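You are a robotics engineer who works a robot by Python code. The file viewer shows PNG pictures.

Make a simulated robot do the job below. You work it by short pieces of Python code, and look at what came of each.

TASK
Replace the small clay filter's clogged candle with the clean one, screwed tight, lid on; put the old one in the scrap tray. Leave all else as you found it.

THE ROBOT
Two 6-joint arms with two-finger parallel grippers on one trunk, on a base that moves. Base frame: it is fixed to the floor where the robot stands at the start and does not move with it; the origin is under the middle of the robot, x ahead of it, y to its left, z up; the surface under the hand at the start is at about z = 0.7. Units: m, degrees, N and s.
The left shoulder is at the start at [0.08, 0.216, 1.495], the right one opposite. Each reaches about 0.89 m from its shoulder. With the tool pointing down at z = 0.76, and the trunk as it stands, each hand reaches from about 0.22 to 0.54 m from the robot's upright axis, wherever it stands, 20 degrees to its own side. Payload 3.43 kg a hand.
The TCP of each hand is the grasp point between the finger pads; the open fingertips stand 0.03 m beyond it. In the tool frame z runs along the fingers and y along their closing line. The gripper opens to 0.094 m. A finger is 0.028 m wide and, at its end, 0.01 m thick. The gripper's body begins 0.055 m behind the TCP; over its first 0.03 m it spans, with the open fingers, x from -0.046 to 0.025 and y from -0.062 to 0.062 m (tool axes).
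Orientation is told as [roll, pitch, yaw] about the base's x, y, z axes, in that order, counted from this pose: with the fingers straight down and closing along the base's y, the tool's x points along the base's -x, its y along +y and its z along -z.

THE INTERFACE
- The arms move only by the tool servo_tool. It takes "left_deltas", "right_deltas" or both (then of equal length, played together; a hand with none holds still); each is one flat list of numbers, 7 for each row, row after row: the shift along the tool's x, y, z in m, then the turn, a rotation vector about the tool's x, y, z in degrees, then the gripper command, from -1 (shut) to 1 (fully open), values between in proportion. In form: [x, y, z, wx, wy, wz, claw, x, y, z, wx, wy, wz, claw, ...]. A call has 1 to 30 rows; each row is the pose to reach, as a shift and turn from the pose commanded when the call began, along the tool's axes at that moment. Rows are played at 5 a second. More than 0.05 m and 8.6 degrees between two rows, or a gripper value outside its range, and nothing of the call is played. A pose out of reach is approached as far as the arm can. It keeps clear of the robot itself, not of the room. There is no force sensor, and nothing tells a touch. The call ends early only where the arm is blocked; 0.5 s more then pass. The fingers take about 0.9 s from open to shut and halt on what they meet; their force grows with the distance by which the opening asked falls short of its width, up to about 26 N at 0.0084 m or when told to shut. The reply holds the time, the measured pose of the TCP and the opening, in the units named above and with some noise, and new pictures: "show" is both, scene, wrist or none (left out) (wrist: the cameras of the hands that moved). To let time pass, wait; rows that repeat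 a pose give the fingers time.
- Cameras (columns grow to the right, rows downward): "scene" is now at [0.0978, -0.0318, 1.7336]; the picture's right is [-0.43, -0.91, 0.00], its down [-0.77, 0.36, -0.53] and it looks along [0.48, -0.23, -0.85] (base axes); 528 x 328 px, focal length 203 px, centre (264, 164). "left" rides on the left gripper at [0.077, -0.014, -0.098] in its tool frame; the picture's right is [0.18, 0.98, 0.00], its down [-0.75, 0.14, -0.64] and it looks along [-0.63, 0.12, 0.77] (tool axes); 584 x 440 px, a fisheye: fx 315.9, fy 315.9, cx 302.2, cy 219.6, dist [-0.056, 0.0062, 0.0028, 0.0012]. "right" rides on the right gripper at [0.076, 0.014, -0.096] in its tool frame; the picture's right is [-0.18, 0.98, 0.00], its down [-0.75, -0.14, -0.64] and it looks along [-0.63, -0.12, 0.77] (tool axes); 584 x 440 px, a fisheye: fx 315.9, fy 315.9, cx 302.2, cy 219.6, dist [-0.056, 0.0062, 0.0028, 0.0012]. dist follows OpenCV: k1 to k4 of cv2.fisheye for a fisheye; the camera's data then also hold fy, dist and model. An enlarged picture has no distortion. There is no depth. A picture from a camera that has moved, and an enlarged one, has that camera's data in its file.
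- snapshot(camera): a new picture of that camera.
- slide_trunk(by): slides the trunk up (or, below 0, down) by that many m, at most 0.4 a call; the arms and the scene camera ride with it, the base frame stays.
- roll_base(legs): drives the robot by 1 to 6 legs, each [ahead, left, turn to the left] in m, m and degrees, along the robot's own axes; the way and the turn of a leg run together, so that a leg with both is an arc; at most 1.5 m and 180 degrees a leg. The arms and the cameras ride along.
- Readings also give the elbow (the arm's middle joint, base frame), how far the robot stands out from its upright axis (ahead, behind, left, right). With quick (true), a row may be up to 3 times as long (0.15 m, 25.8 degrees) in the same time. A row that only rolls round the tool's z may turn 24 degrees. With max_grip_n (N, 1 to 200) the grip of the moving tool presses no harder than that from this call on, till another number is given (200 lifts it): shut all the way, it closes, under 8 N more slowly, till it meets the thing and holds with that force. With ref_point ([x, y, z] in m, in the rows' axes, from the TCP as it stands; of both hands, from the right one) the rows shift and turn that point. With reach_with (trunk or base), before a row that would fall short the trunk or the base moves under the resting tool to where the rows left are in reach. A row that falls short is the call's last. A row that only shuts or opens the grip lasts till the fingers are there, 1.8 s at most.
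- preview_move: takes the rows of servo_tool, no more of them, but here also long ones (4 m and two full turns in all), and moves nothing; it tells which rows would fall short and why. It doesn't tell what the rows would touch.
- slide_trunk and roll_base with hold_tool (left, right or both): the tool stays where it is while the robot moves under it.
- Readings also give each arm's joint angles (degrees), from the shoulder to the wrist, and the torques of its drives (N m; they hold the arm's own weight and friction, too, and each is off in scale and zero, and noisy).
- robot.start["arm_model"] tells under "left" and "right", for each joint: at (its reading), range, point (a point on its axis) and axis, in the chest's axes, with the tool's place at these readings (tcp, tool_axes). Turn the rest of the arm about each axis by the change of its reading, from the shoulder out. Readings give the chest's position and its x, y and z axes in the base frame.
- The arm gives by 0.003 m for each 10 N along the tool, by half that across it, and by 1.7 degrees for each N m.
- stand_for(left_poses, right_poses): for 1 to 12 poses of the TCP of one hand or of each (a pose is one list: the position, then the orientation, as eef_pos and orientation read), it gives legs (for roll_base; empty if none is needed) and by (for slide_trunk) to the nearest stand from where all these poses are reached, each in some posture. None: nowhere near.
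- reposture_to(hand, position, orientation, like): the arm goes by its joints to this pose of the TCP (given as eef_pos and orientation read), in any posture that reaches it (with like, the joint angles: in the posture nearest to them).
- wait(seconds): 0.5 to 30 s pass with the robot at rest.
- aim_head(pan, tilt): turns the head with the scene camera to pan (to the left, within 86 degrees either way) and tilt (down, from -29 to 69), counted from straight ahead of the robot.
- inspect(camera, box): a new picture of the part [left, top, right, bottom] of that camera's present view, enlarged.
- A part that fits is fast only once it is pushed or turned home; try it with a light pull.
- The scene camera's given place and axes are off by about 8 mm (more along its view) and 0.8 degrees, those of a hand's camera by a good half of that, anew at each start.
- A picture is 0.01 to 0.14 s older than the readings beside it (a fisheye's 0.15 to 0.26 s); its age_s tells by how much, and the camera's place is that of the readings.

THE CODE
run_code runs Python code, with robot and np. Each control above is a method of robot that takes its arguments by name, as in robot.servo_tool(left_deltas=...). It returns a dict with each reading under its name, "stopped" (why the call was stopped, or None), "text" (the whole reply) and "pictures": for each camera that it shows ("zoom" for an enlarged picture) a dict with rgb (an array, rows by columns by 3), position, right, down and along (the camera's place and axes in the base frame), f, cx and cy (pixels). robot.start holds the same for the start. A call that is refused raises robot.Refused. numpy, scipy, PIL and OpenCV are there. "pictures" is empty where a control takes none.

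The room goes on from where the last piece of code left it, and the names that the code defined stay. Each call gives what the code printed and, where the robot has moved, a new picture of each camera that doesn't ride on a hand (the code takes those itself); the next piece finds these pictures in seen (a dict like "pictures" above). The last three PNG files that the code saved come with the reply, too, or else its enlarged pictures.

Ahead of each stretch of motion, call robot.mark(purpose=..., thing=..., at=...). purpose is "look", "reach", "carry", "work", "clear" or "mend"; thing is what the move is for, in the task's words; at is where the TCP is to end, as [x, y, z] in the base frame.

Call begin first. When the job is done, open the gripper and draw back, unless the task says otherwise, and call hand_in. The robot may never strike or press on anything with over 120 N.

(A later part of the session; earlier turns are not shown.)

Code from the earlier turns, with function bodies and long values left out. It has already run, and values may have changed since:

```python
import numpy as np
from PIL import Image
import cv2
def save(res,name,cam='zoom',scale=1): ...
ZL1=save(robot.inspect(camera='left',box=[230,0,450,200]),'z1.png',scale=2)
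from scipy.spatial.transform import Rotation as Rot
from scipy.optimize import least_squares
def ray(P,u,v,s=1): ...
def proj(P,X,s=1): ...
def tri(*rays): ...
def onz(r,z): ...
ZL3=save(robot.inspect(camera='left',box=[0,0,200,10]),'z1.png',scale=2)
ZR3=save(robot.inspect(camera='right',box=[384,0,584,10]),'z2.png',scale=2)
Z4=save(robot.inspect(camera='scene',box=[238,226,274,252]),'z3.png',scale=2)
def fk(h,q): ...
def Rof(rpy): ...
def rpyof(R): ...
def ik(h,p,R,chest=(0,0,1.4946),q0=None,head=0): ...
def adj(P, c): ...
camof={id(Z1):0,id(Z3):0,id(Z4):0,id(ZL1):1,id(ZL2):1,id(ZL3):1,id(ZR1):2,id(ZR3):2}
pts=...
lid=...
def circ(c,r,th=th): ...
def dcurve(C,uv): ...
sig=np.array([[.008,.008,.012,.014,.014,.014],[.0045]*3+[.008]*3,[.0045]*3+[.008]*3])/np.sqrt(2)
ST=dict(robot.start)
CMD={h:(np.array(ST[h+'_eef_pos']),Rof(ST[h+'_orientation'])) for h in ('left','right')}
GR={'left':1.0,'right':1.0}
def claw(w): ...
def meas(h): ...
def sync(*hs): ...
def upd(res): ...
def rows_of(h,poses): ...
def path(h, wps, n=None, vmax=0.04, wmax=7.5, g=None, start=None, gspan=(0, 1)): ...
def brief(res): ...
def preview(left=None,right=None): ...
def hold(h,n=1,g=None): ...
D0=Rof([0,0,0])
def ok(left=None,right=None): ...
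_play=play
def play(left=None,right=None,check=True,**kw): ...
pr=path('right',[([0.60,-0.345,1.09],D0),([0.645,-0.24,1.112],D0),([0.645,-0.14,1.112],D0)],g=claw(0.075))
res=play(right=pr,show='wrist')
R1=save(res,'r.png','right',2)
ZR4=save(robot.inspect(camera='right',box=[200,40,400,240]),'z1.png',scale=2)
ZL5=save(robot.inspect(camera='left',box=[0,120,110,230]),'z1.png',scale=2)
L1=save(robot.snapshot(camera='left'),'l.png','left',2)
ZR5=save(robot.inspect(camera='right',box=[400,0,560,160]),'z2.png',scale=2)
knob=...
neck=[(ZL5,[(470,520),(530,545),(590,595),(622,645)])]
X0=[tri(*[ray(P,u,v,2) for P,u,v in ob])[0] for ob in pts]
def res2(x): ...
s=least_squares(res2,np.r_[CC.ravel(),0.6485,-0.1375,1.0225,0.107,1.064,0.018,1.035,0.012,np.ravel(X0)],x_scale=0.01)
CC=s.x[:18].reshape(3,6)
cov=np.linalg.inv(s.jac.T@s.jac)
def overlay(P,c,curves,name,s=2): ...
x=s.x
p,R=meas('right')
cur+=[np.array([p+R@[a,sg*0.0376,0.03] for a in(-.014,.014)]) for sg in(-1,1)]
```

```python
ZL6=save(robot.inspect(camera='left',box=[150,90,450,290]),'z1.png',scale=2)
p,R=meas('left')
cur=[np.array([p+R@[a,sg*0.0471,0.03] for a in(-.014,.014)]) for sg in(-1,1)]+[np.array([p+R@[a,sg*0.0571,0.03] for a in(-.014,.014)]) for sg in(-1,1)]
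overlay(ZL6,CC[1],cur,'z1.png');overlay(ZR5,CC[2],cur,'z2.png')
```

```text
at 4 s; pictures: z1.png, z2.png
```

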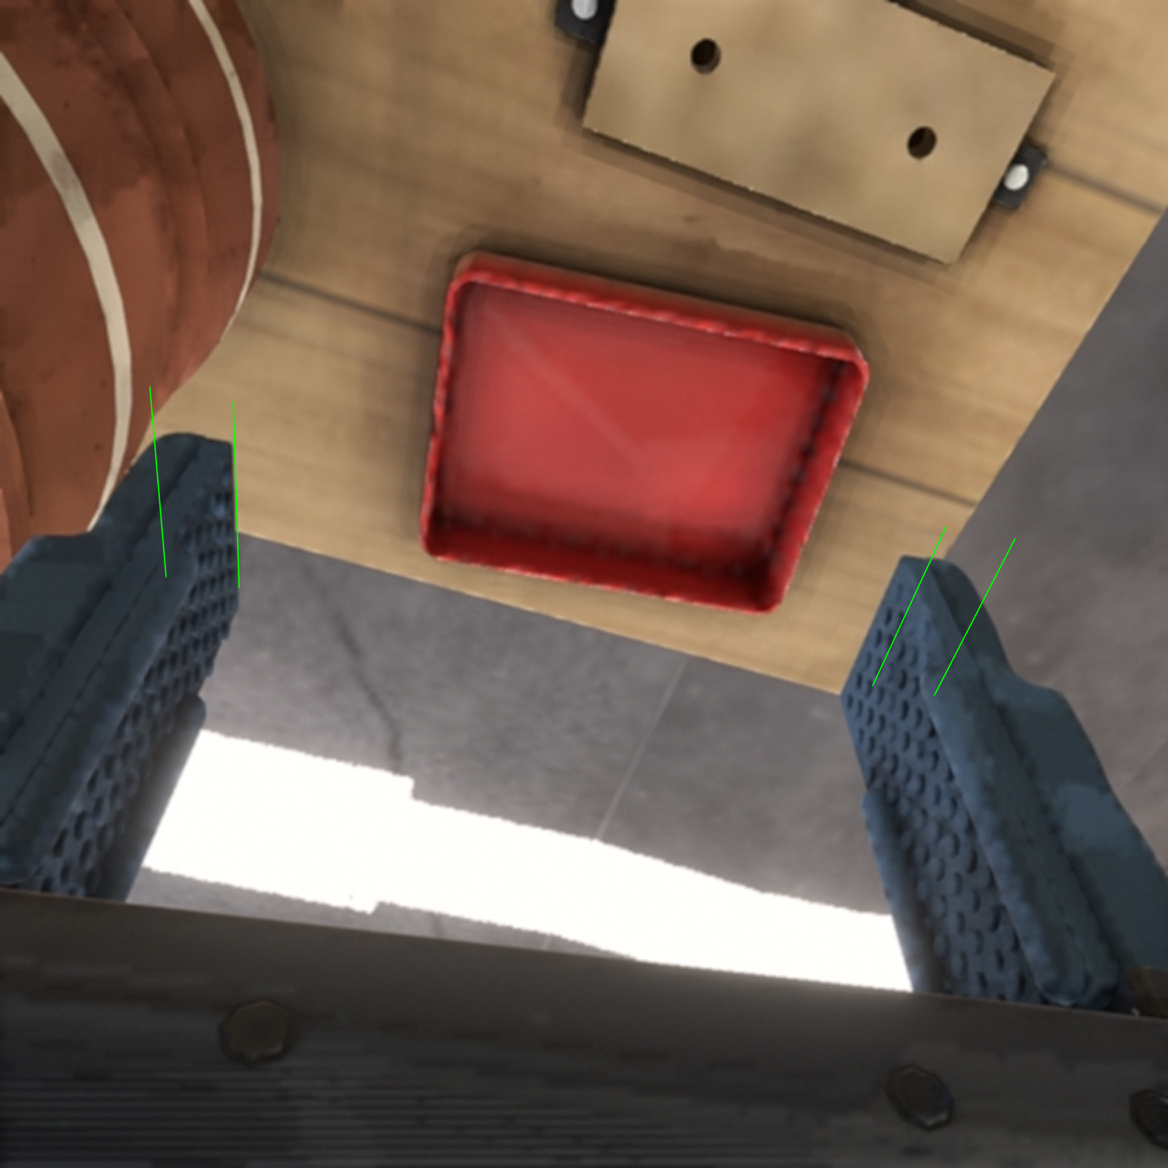

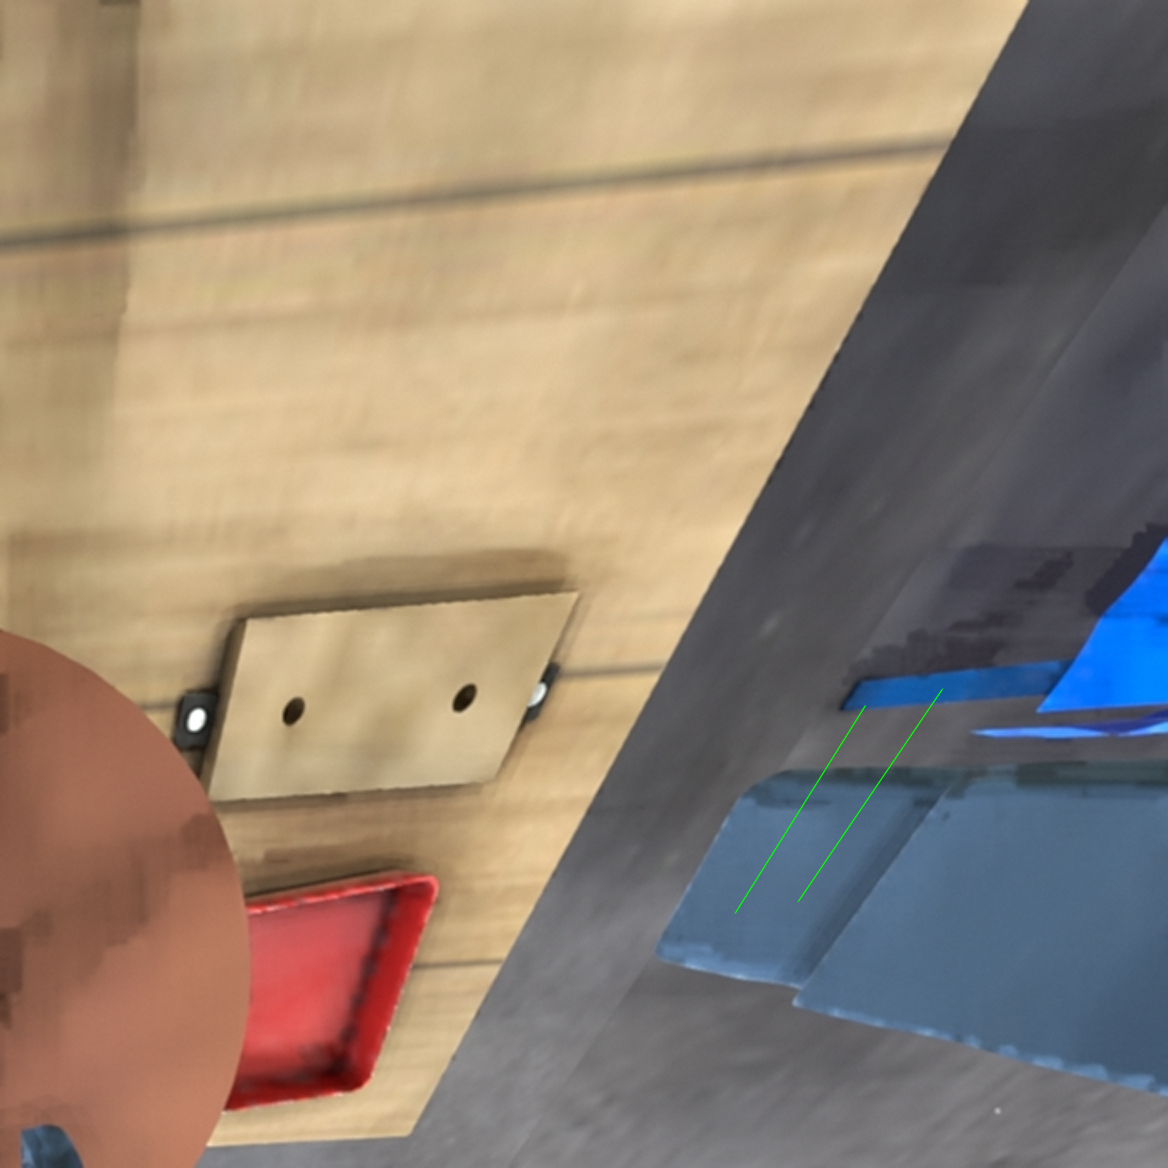

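```python
camof[id(ZL6)]=1
pL,RL=meas('left');pR,RR_=meas('right')
# (picture, hand pose, half opening, sign x, sign y, outer?, u, v)
fo=[(ZR4,(pR,RR_),.0376,1,-1,0,188,793),(ZR4,(pR,RR_),.0376,-1,-1,0,272,1000),(ZR4,(pR,RR_),.0376,1,1,0,957,658),(ZR4,(pR,RR_),.0376,-1,1,0,963,910),
    (ZL6,(pL,RL),.0471,1,-1,0,232,443),(ZL6,(pL,RL),.0471,-1,-1,0,238,607),(ZL6,(pL,RL),.0471,1,1,0,903,557),(ZL6,(pL,RL),.0471,-1,1,0,841,697),
    (ZR5,(pL,RL),.0471,-1,-1,1,657,955),(ZL5,(pR,RR_),.0376,-1,1,1,688,868)]
def res3(x):
    f=x[-5:];o=[res2(x[:-5]),(f-[0.03,0.013,0,0.01,0])/[.002,.002,.001,.002,.0005]]
    c=x[:18].reshape(3,6)
    for P,(p,R),hw,sx,sy,ou,u,v in fo:
        X=p+R@[sx*f[1]+f[4],sy*(hw+f[2]+ou*f[3]),f[0]]
        o.append((proj(adj(P,c[camof[id(P)]]),X,2)[0]-[u,v])/(10 if ou else 4))
    return np.concatenate(o)
s3=least_squares(res3,np.r_[s.x,0.03,0.013,0,0.01,0],x_scale=0.01)
x=s3.x;CC=x[:18].reshape(3,6);print(CC[:,:3],np.degrees(CC[:,3:]));print('lid',x[18:22],'knob',x[22:24],'neck',x[24:26],'finger',x[-5:]);print(x[26:-5].reshape(-1,3));print(np.sqrt(np.mean(s3.fun**2)),s3.fun[-20:].round(1),s3.fun[:18].round(1))
cov=np.linalg.inv(s3.jac.T@s3.jac);print(np.sqrt(np.diag(cov))[18:26])
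```

```text
[[ 0.0027 -0.0001 -0.0073]
 [ 0.0036 -0.0053 -0.0027]
 [-0.0011 -0.0012 -0.0085]] [[ 0.5684 -0.0698  0.4157]
 [ 0.2606  0.4656 -0.15  ]
 [ 0.033   0.1513 -0.2272]]
lid [ 0.6429 -0.1351  1.0247  0.1081] knob [1.0744 0.0178] neck [1.0469 0.0139] finger [ 0.0321  0.0137  0.0003  0.0121 -0.0003]
[[0.5753 0.1279 0.711 ]
 [0.5885 0.2276 0.7111]
 [0.5686 0.076  0.6975]
 [0.6098 0.0834 0.7118]
 [0.5306 0.0929 0.7106]
 [0.8331 0.0365 0.7107]
 [0.6791 0.0395 0.7231]
 [0.5538 0.2724 0.7092]
 [0.6829 0.2344 0.7256]
 [0.8195 0.23   0.7322]]
0.6823567262054852 [ 0.2 -0.8  0.5  0.7 -0.5  1.7 -0.1 -1.8 -0.3 -1.2 -0.5  0.1  0.8 -0.4  0.1  0.8  0.8 -0.6 -0.2  1.5] [ 0.5 -0.  -0.9  1.  -0.1  0.7  1.1 -1.7 -0.9  0.8  1.4 -0.5 -0.3 -0.4 -2.7  0.1  0.5 -0.7]
[0.0009 0.0003 0.0017 0.0003 0.0017 0.0004 0.0032 0.0029]
at 4 s; pictures: none, as the robot has not moved
```

```python
FC=np.array([0.643,-0.1351])
robot.mark(purpose='reach',thing="the filter's lid",at=[0.643,-0.1351,1.083])
pr=path('right',[([FC[0],FC[1],1.10],D0),([FC[0],FC[1],1.083],D0)],n=4,g=claw(0.052))
pr+=[(pr[-1][0],D0,-1.0)]*2
res=play(right=pr,show='wrist')
R2=save(res,'r.png','right',2)
ZL7=save(robot.inspect(camera='left',box=[0,20,200,260]),'z1.png',scale=2)
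```

```text
t 6.8 stopped None
  left [0.6021, 0.0806, 1.1141] [0.0, 0.0, -0.1] w 0.0942 q [-14.5, 34.8, 0.0, 80.3, 0.0, -115.1, 14.5] tq [1.48, 17.57, 1.21, 6.11, -0.08, -0.12, 0.04]
  right [0.6428, -0.133, 1.0833] [-0.2, 0.3, 0.1] w 0.0354 q [-8.4, 38.4, 0.0, 68.2, -0.1, -106.9, 8.2] tq [-0.32, 17.97, 0.37, 5.96, 0.19, -0.44, 0.14]
  chest [0.0014, -0.0006, 1.4946] base [-0.0009, -0.0012, 0.0]
at 7 s; pictures: scene, r.png, z1.png
```

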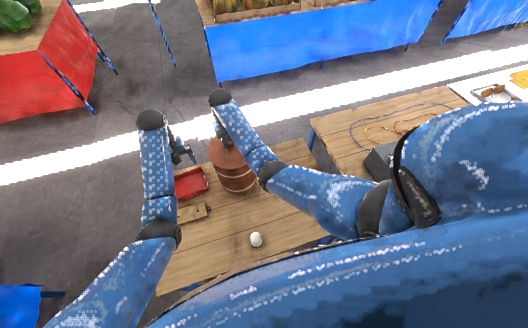

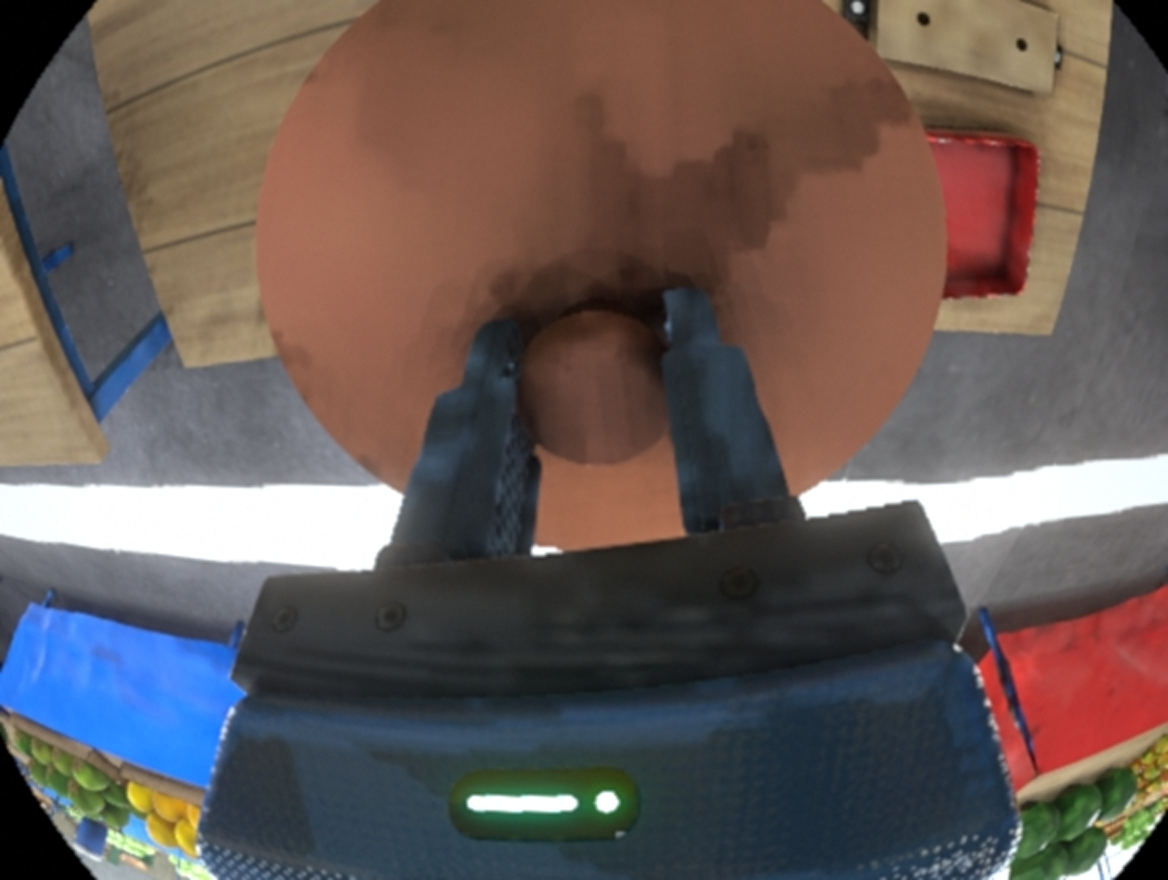

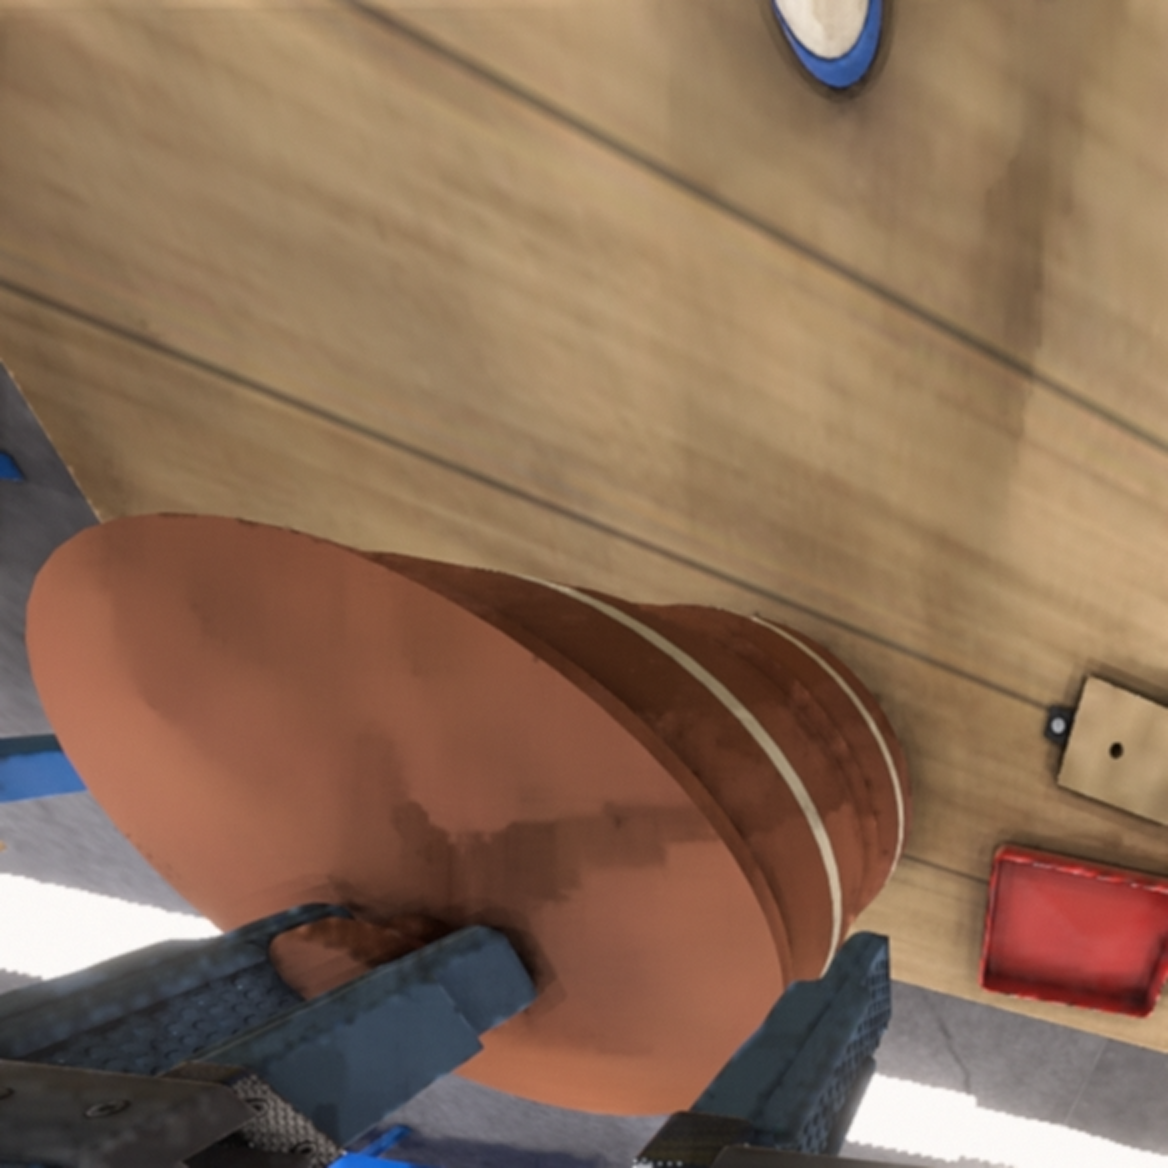

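```python
LIDGRASP=meas('right');print(LIDGRASP[0],CMD['right'][0])
LIDCMD=CMD['right']
robot.mark(purpose='carry',thing="the filter's lid",at=[0.40,-0.38,0.76])
pr=path('right',[([FC[0],FC[1],1.128],D0)],n=5)
res=play(right=pr,show='wrist')
R3=save(res,'r.png','right',2)
ZL8=save(robot.inspect(camera='left',box=[0,20,200,260]),'z1.png',scale=2)
Z5=save(robot.inspect(camera='scene',box=[190,115,280,205]),'z2.png',scale=2)
```

```text
[ 0.6428 -0.133   1.0833] [ 0.643  -0.1351  1.083 ]
t 8.9 stopped None
  left [0.6059, 0.0805, 1.1137] [0.0, 0.1, -0.1] w 0.0942 q [-14.5, 34.8, 0.0, 80.3, 0.0, -115.1, 14.5] tq [0.98, 17.76, 0.98, 6.1, -0.09, -0.12, 0.1]
  right [0.6428, -0.1333, 1.1292] [-0.2, 0.4, 0.2] w 0.0354 q [-8.3, 40.4, 0.0, 72.9, -0.1, -113.6, 8.1] tq [0.56, 22.78, 0.73, 8.02, 0.0, -0.09, 0.06]
  chest [0.0017, 0.0005, 1.4943] base [-0.0009, -0.0012, 0.0]
at 9 s; pictures: scene, r.png, z1.png, z2.png
```

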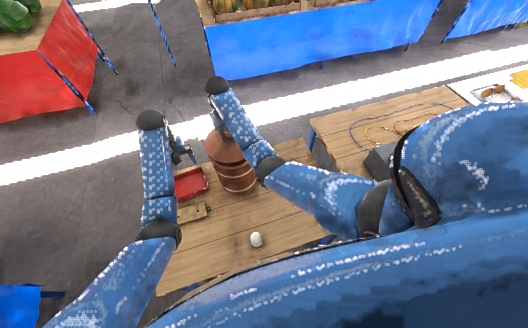

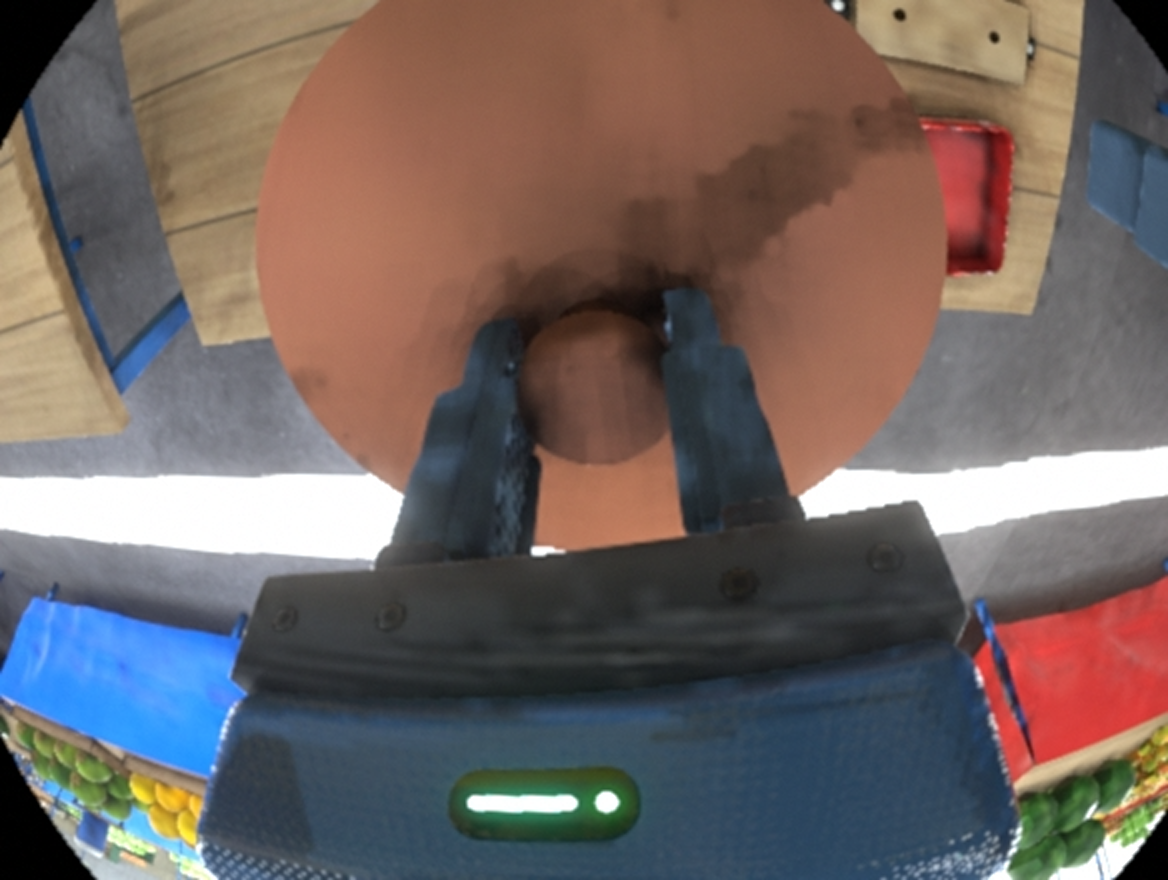

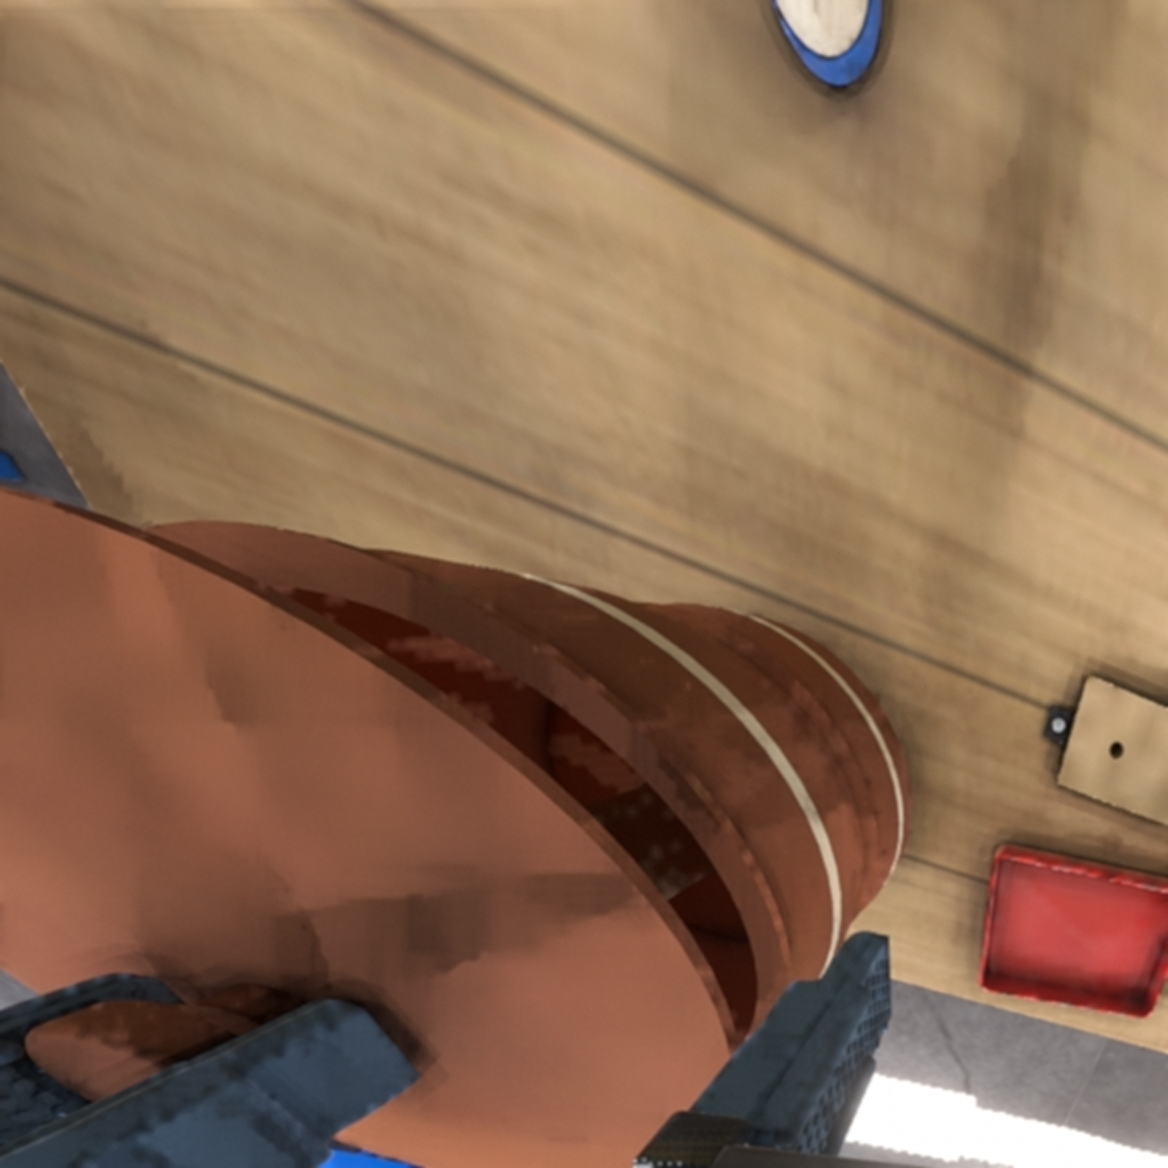

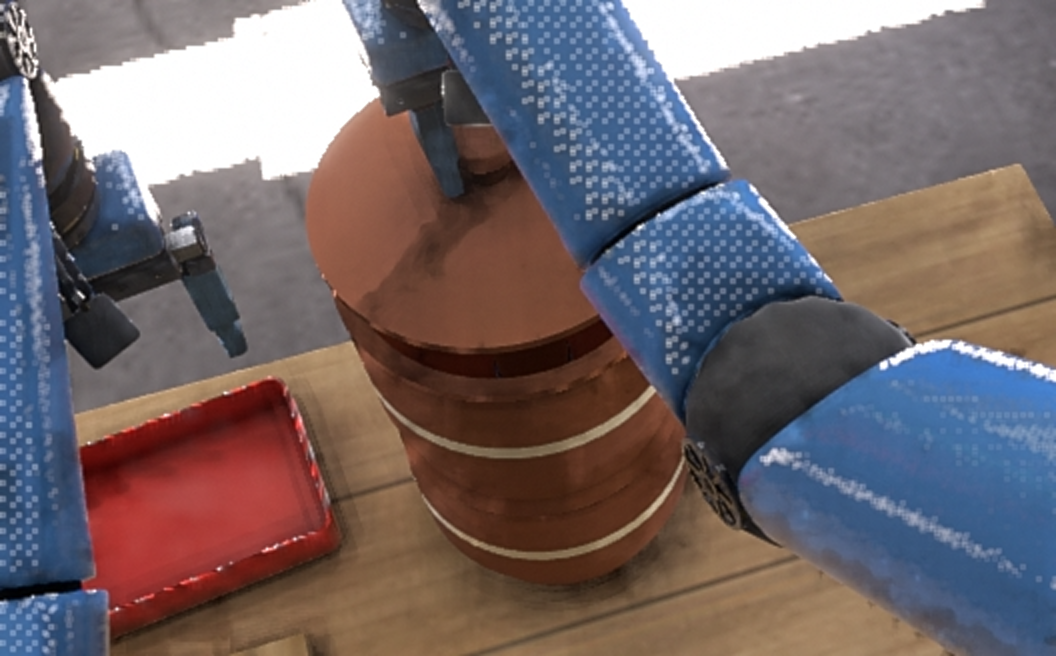

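```python
pr=path('right',[([0.64,-0.27,1.128],D0),([0.615,-0.385,1.11],D0),([0.50,-0.40,0.96],D0),([0.41,-0.39,0.80],D0)],vmax=0.038)
res=play(right=pr,show='wrist')
R4=save(res,'r.png','right',2)
ZL9=save(robot.inspect(camera='left',box=[0,20,200,260]),'z1.png',scale=2)
Z6=save(robot.inspect(camera='scene',box=[190,125,280,205]),'z2.png',scale=2)
for i in range(4):
    q=robot.snapshot(camera='left');print(q['pictures']['left']['position'],q.get('left_eef_pos'))
```

```text
t 13.4 stopped None
  left [0.6055, 0.0801, 1.1139] [0.0, 0.1, -0.1] w 0.0942 q [-14.5, 34.8, 0.0, 80.3, 0.0, -115.1, 14.5] tq [1.37, 17.69, 0.98, 5.73, -0.12, -0.1, 0.04]
  right [0.4079, -0.3877, 0.8005] [-0.1, 0.4, 0.2] w 0.0354 q [27.6, 6.7, 0.0, 65.6, -0.3, -72.5, -27.7] tq [0.92, 12.11, 0.59, 7.09, -0.03, 0.0, 0.01]
  chest [0.0013, 0.0, 1.4943] base [-0.0009, -0.0012, 0.0]
[0.5278 0.0653 1.2117] None
[0.5278 0.0653 1.2117] None
[0.5278 0.0653 1.2117] None
[0.5278 0.0653 1.2117] None
at 13 s; pictures: scene, r.png, z1.png, z2.png
```

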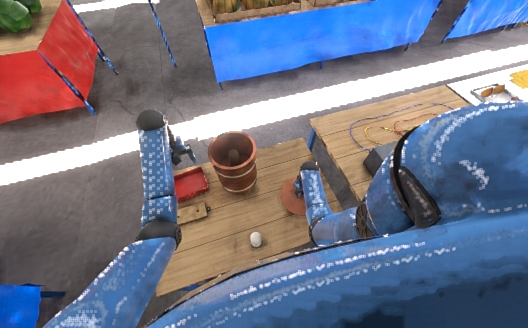

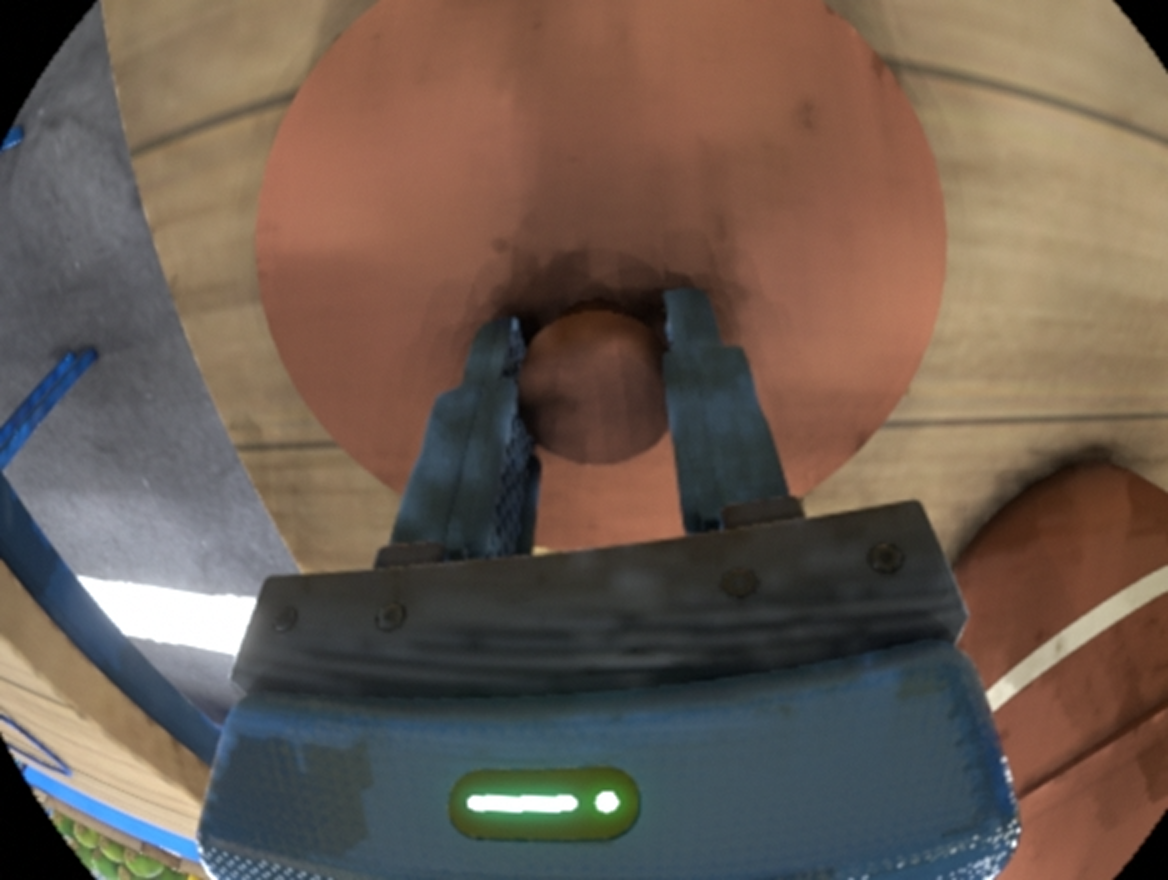

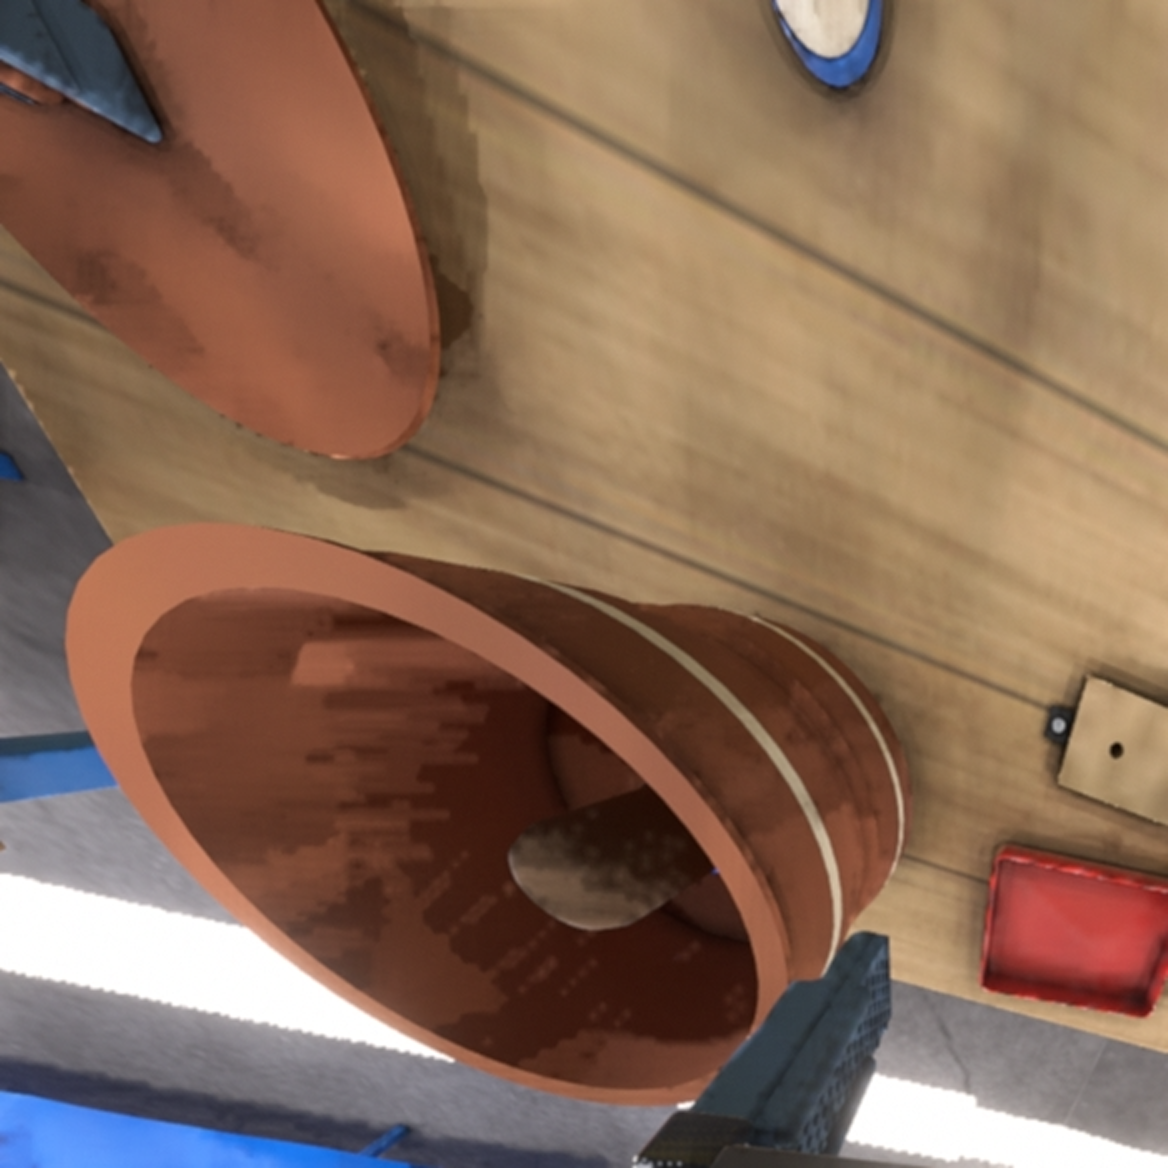

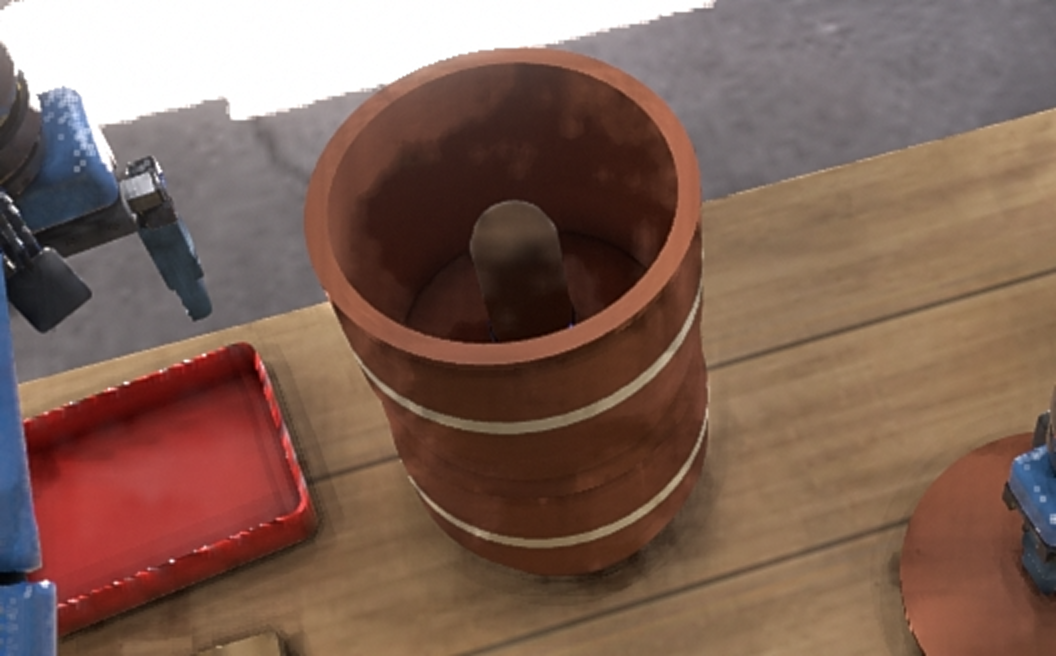

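```python
def camR(P): return np.array([P['right'],P['down'],P['along']]).T
MOUNT={}
for h in('left','right'):
    P=robot.start['pictures'][h];p=np.array(robot.start[h+'_eef_pos']);R=Rof(robot.start[h+'_orientation'])
    MOUNT[h]=(R.T@(P['position']-p),R.T@camR(P));print(h,MOUNT[h][0])
def tcp_from_cam(h,P):
    R=camR(P)@MOUNT[h][1].T;R=Rot.from_matrix(R).as_matrix();return np.array(P['position'])-R@MOUNT[h][0],R
for n,P in(('R1',R1),('R2',R2),('R3',R3),('R4',R4)):
    p,R=tcp_from_cam('right',P);print(n,p,rpyof(R))
for n,P in(('L1',L1),('ZL7',ZL7),('ZL8',ZL8),('ZL9',ZL9)):
    p,R=tcp_from_cam('left',P);print(n,p,rpyof(R))
for h in('left','right'):
    p,R=fk(h,ST[h+'_joint angles']);A=np.array(ST['chest axes']).T;print(h,np.array(ST['chest position'])+A@p,rpyof(A@R))
print(res['text'])
ZL10=save(robot.inspect(camera='left',box=[60,60,190,190]),'z1.png',scale=2)
Z7=save(robot.inspect(camera='scene',box=[205,128,263,172]),'z2.png',scale=2)
```

```text
left [ 0.0748 -0.0145 -0.0974]
right [ 0.0751  0.0134 -0.0967]
R1 [ 0.6448 -0.1399  1.1129] [ 0.1888 -0.071  -0.1772]
R2 [ 0.6424 -0.1324  1.0823] [-0.0876  0.3284  0.2708]
R3 [ 0.6436 -0.133   1.1284] [-0.1446  0.2727  0.2297]
R4 [ 0.4067 -0.3874  0.8018] [-0.1129  0.3309  0.2338]
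L1 [0.602  0.0807 1.1143] [ 0.0035  0.0187 -0.0952]
ZL7 [0.6022 0.0805 1.1142] [ 0.0077  0.0233 -0.1006]
ZL8 [0.6029 0.0804 1.114 ] [ 0.1162  0.0891 -0.1324]
ZL9 [0.6025 0.0799 1.1142] [ 0.1372  0.0686 -0.1315]
left [0.6041 0.0806 1.114 ] [0.0286 0.0229 0.    ]
right [ 0.4077 -0.3874  0.8018] [-0.1445  0.3314  0.186 ]
time_s: 13.4
left_eef_pos: [0.6055, 0.0801, 1.1139]
left_orientation: [0.0, 0.1, -0.1]
left_width: 0.0942
left_joint angles: [-14.5, 34.8, 0.0, 80.3, 0.0, -115.1, 14.5]
left_joint torques: [1.37, 17.69, 0.98, 5.73, -0.12, -0.1, 0.04]
left_elbow: [0.3082, 0.1582, 1.2173]
right_eef_pos: [0.4079, -0.3877, 0.8005]
right_orientation: [-0.1, 0.4, 0.2]
right_width: 0.0354
right_joint angles: [27.6, 6.7, 0.0, 65.6, -0.3, -72.5, -27.7]
right_joint torques: [0.92, 12.11, 0.59, 7.09, -0.03, 0.0, 0.01]
right_elbow: [0.1497, -0.2491, 1.1391]
right joints allow a turn about the tool's z of: [200.0, -140.0]
trunk travel left (down, up): [-0.826, 0.014]
robot x, y, heading: [-0.0009, -0.0012, 0.0]
stands out: [0.652, 0.332, 0.304, 0.439]
chest position: [0.0013, 0.0, 1.4943]
chest axes: [[1.0, 0.0, -0.0007], [0.0, 1.0, 0.0005], [0.0007, -0.0005, 1.0]]
head pan, tilt: [-25.2, 58.0]
at 13 s; pictures: z1.png, z2.png
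```

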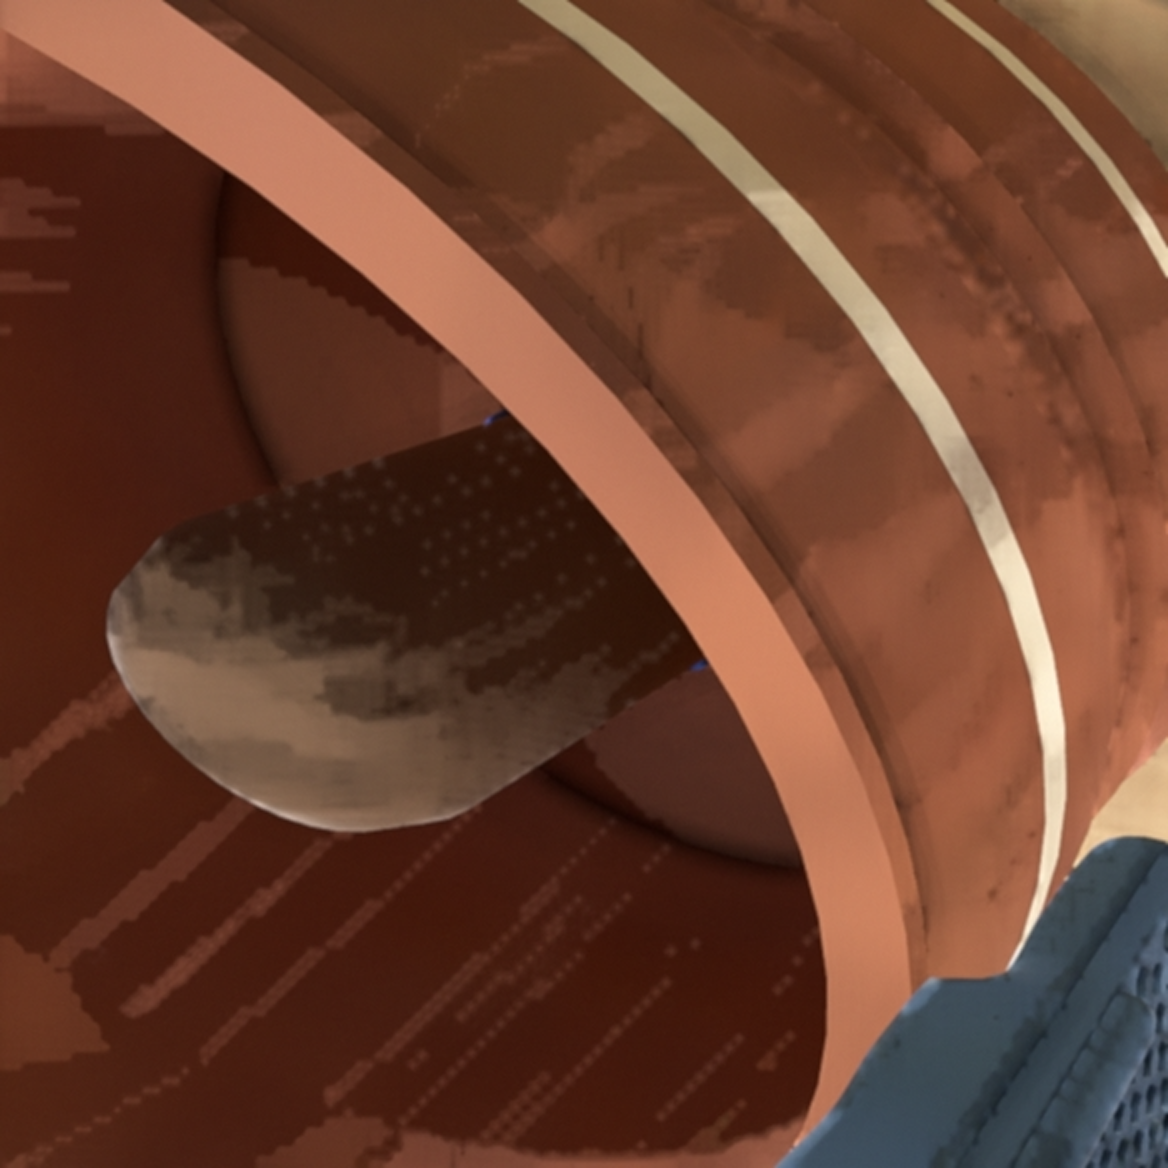

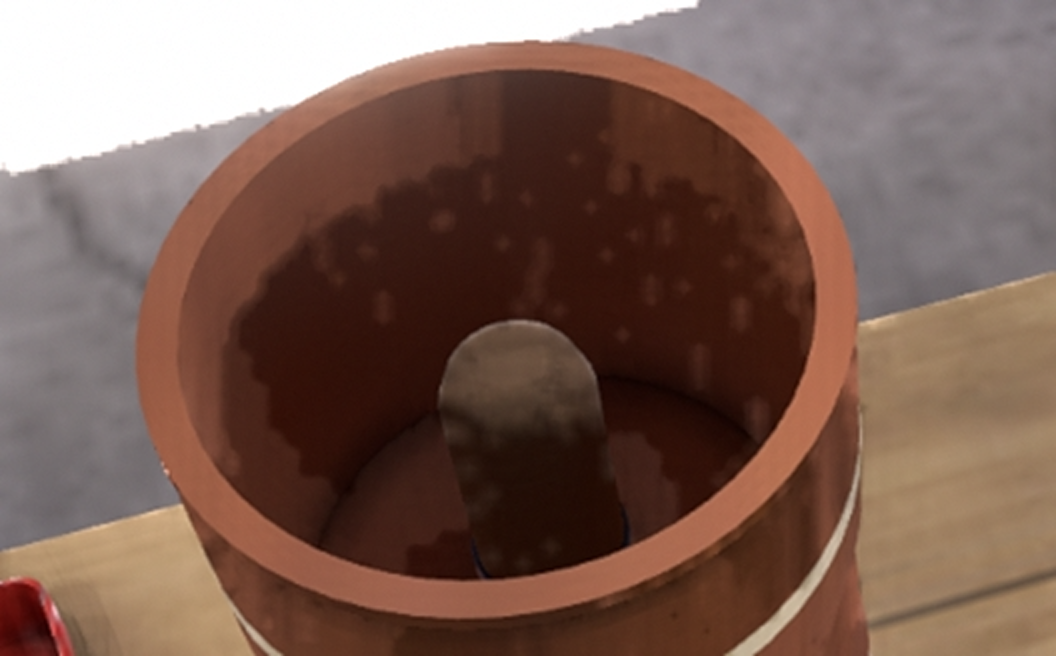

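```python
MOUNT['left']=(np.array([0.077,-0.014,-0.098]),MOUNT['left'][1]);MOUNT['right']=(np.array([0.076,0.014,-0.096]),MOUNT['right'][1])
def truepose(h):
    P=robot.snapshot(camera=h)['pictures'][h];return tcp_from_cam(h,P)
def sync(*hs):
    for h in hs or ('left','right'): CMD[h]=truepose(h)
pLR=tcp_from_cam('left',ZL6);pRR=tcp_from_cam('right',ZR4)
fo=[(P,(pRR if hw<0.04 else pLR),hw,sx,sy,ou,u,v) for P,_,hw,sx,sy,ou,u,v in fo]
s3=least_squares(res3,s3.x,x_scale=0.01)
x=s3.x;CC=x[:18].reshape(3,6);print(CC[:,:3],np.degrees(CC[:,3:]));print('lid',x[18:22],'knob',x[22:24],'neck',x[24:26],'finger',x[-5:]);print(x[26:-5].reshape(-1,3));print(np.sqrt(np.mean(s3.fun**2)),s3.fun[-20:].round(1),s3.fun[:18].round(1))
def fitcirc(obs,x0,fix=None):
    def f(y):
        z=y.copy()
        if fix: 
            for k,v in fix.items(): z[k]=v
        return np.concatenate([dcurve(proj(adj(P,CC[k]),circ(z[:3],z[3]),2),np.array(uv,float))/(P['f']/300) for P,k,uv in obs]+[(y-x0)*1e-2])
    s=least_squares(f,np.array(x0,float),x_scale=0.01);z=s.x.copy()
    if fix:
        for k,v in fix.items(): z[k]=v
    return z,round(float(np.sqrt(np.mean(s.fun**2))),2)
rimo=fitcirc([(Z7,0,[(136,365),(160,245),(250,130),(400,57),(530,41),(680,70),(800,160),(858,300),(800,480),(650,590),(470,617),(300,580),(180,480)]),(ZL9,1,[(66,640),(100,558),(210,522),(400,572),(560,665),(700,805),(790,980),(640,1104),(450,1058),(250,925),(120,790)])],[0.643,-0.133,1.02,0.105])
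rimi=fitcirc([(Z7,0,[(178,350),(215,225),(330,115),(520,69),(700,115),(790,210),(817,310),(760,440),(620,548),(450,579),(290,530),(205,450)]),(ZL9,1,[(131,690),(160,618),(260,587),(400,620),(550,702),(680,822),(757,980),(630,1088),(450,1043),(280,925),(160,780)])],[0.643,-0.133,1.02,0.093])
print('rim outer',rimo,'inner',rimi)
flo=fitcirc([(Z7,0,[(320,540),(350,480),(400,432),(610,378),(690,398),(760,442)]),(ZL10,1,[(225,180),(217,280),(235,390),(275,480),(550,775),(660,835),(790,868)])],[0.643,-0.133,0.87,0.085],fix={0:rimo[0][0],1:rimo[0][1]})
print('floor',flo)
def capsule_res(P,k,uv,c,zt,r):
    # distance of each outline ray from the axis segment (top sphere centre zt-r)
    out=[]
    for u,v in uv:
        o,d=ray(adj(P,CC[k]),u,v,2);zs=np.linspace(zt-r-0.15,zt-r,151);X=np.stack([c[0]+0*zs,c[1]+0*zs,zs],1)-o
        out.append(np.linalg.norm(np.cross(X,d),axis=1).min()-r)
    return np.array(out)*1000
oldobs=[(Z7,0,[(439,400),(455,350),(485,328),(520,319),(560,331),(595,370),(612,450),(622,505),(455,475),(470,540)]),(ZL10,1,[(480,423),(330,472),(190,520),(150,548),(107,620),(140,710),(230,790),(350,831),(460,815),(570,748),(690,670)])]
sc=least_squares(lambda y:np.concatenate([capsule_res(P,k,uv,y[:2],y[2],y[3]) for P,k,uv in oldobs]),[0.643,-0.133,0.98,0.027],x_scale=0.01)
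print('old candle',sc.x,sc.fun.round(1))
newobs=[(Z4,0,[(385,300),(410,212),(470,160),(530,146),(600,170),(650,230),(667,320),(402,380)]),(ZR3,2,[(620,122),(760,3),(600,350),(830,208),(940,110),(1015,3)])]
sn=least_squares(lambda y:np.concatenate([capsule_res(P,k,uv,y[:2],y[2],y[3]) for P,k,uv in newobs]),[0.30,-0.085,0.80,0.027],x_scale=0.01)
print('new candle',sn.x,sn.fun.round(1))
print('foot',fitcirc([(Z4,0,[(405,420),(430,490),(480,532),(540,546),(610,527),(660,470),(680,400)]),(ZR3,2,[(470,340),(480,390),(505,404),(485,275),(520,215)]),(ZL3,1,[(1090,85),(1115,108),(1145,118)])],[0.30,-0.085,0.692,0.03]))
print('table corner',tri(ray(adj(ZR5,CC[2]),412,1135,2),ray(adj(R2,CC[2]),1052,334,2),ray(adj(L1,CC[1]),753,430,2)),tri(ray(adj(R1,CC[2]),200,352,2),ray(adj(Z5,CC[0]),1018,164,2)))
```

```text
[[ 0.0014 -0.0001 -0.004 ]
 [ 0.0026 -0.0039 -0.0001]
 [ 0.0012 -0.0013 -0.007 ]] [[ 0.6288 -0.1357  0.4869]
 [ 0.204   0.5193  0.0517]
 [-0.1589  0.1248 -0.1718]]
lid [ 0.6446 -0.1335  1.0243  0.1074] knob [1.0739 0.0176] neck [1.0468 0.014 ] finger [ 0.031   0.0135 -0.0004  0.0127 -0.0002]
[[0.5784 0.1289 0.7109]
 [0.5917 0.2285 0.7109]
 [0.5716 0.0771 0.6973]
 [0.6128 0.0844 0.7118]
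 [0.5337 0.094  0.7104]
 [0.8329 0.0372 0.7147]
 [0.6814 0.0404 0.7241]
 [0.5572 0.2735 0.7089]
 [0.6856 0.2345 0.7271]
 [0.8211 0.2295 0.7346]]
0.6900876947177407 [ 0.3 -0.8  0.9  0.7 -0.1  1.2  0.5 -2.2 -0.8 -0.6 -0.8  0.5  0.2 -0.5 -0.3  0.6  0.2 -0.1 -0.9  1.6] [ 0.2 -0.  -0.5  1.1 -0.2  0.9  0.8 -1.2 -0.   0.6  1.6  0.2  0.4 -0.4 -2.2 -0.5  0.4 -0.5]
rim outer (array([ 0.6442, -0.1339,  1.0184,  0.1057]), 2.05) inner (array([ 0.6432, -0.1327,  1.0195,  0.0928]), 1.53)
floor (array([ 0.6442, -0.1339,  0.8681,  0.0844]), 0.95)
old candle [ 0.6446 -0.133   0.9975  0.0249] [-0.2  0.7  0.6  1.1  0.7  0.3  0.1 -0.1 -0.   0.8  0.2  0.1 -0.1 -0.5  0.1 -0.8 -1.  -0.6 -0.6 -0.3 -0.5]
new candle [ 0.3058 -0.0851  0.818   0.0246] [ 0.  -0.1 -0.2  0.  -0.1  0.1  0.4  0.1 -0.  -0.3  0.3 -0.3  0.3 -0.1]
foot (array([ 0.3055, -0.0861,  0.7044,  0.0256]), 1.27)
table corner (array([0.8854, 0.2959, 0.7181]), [0.0031, 0.001, 0.0021]) (array([ 0.7808, -0.6326,  0.6942]), [0.0009, 0.0009])
at 13 s; pictures: none, as the robot has not moved
```

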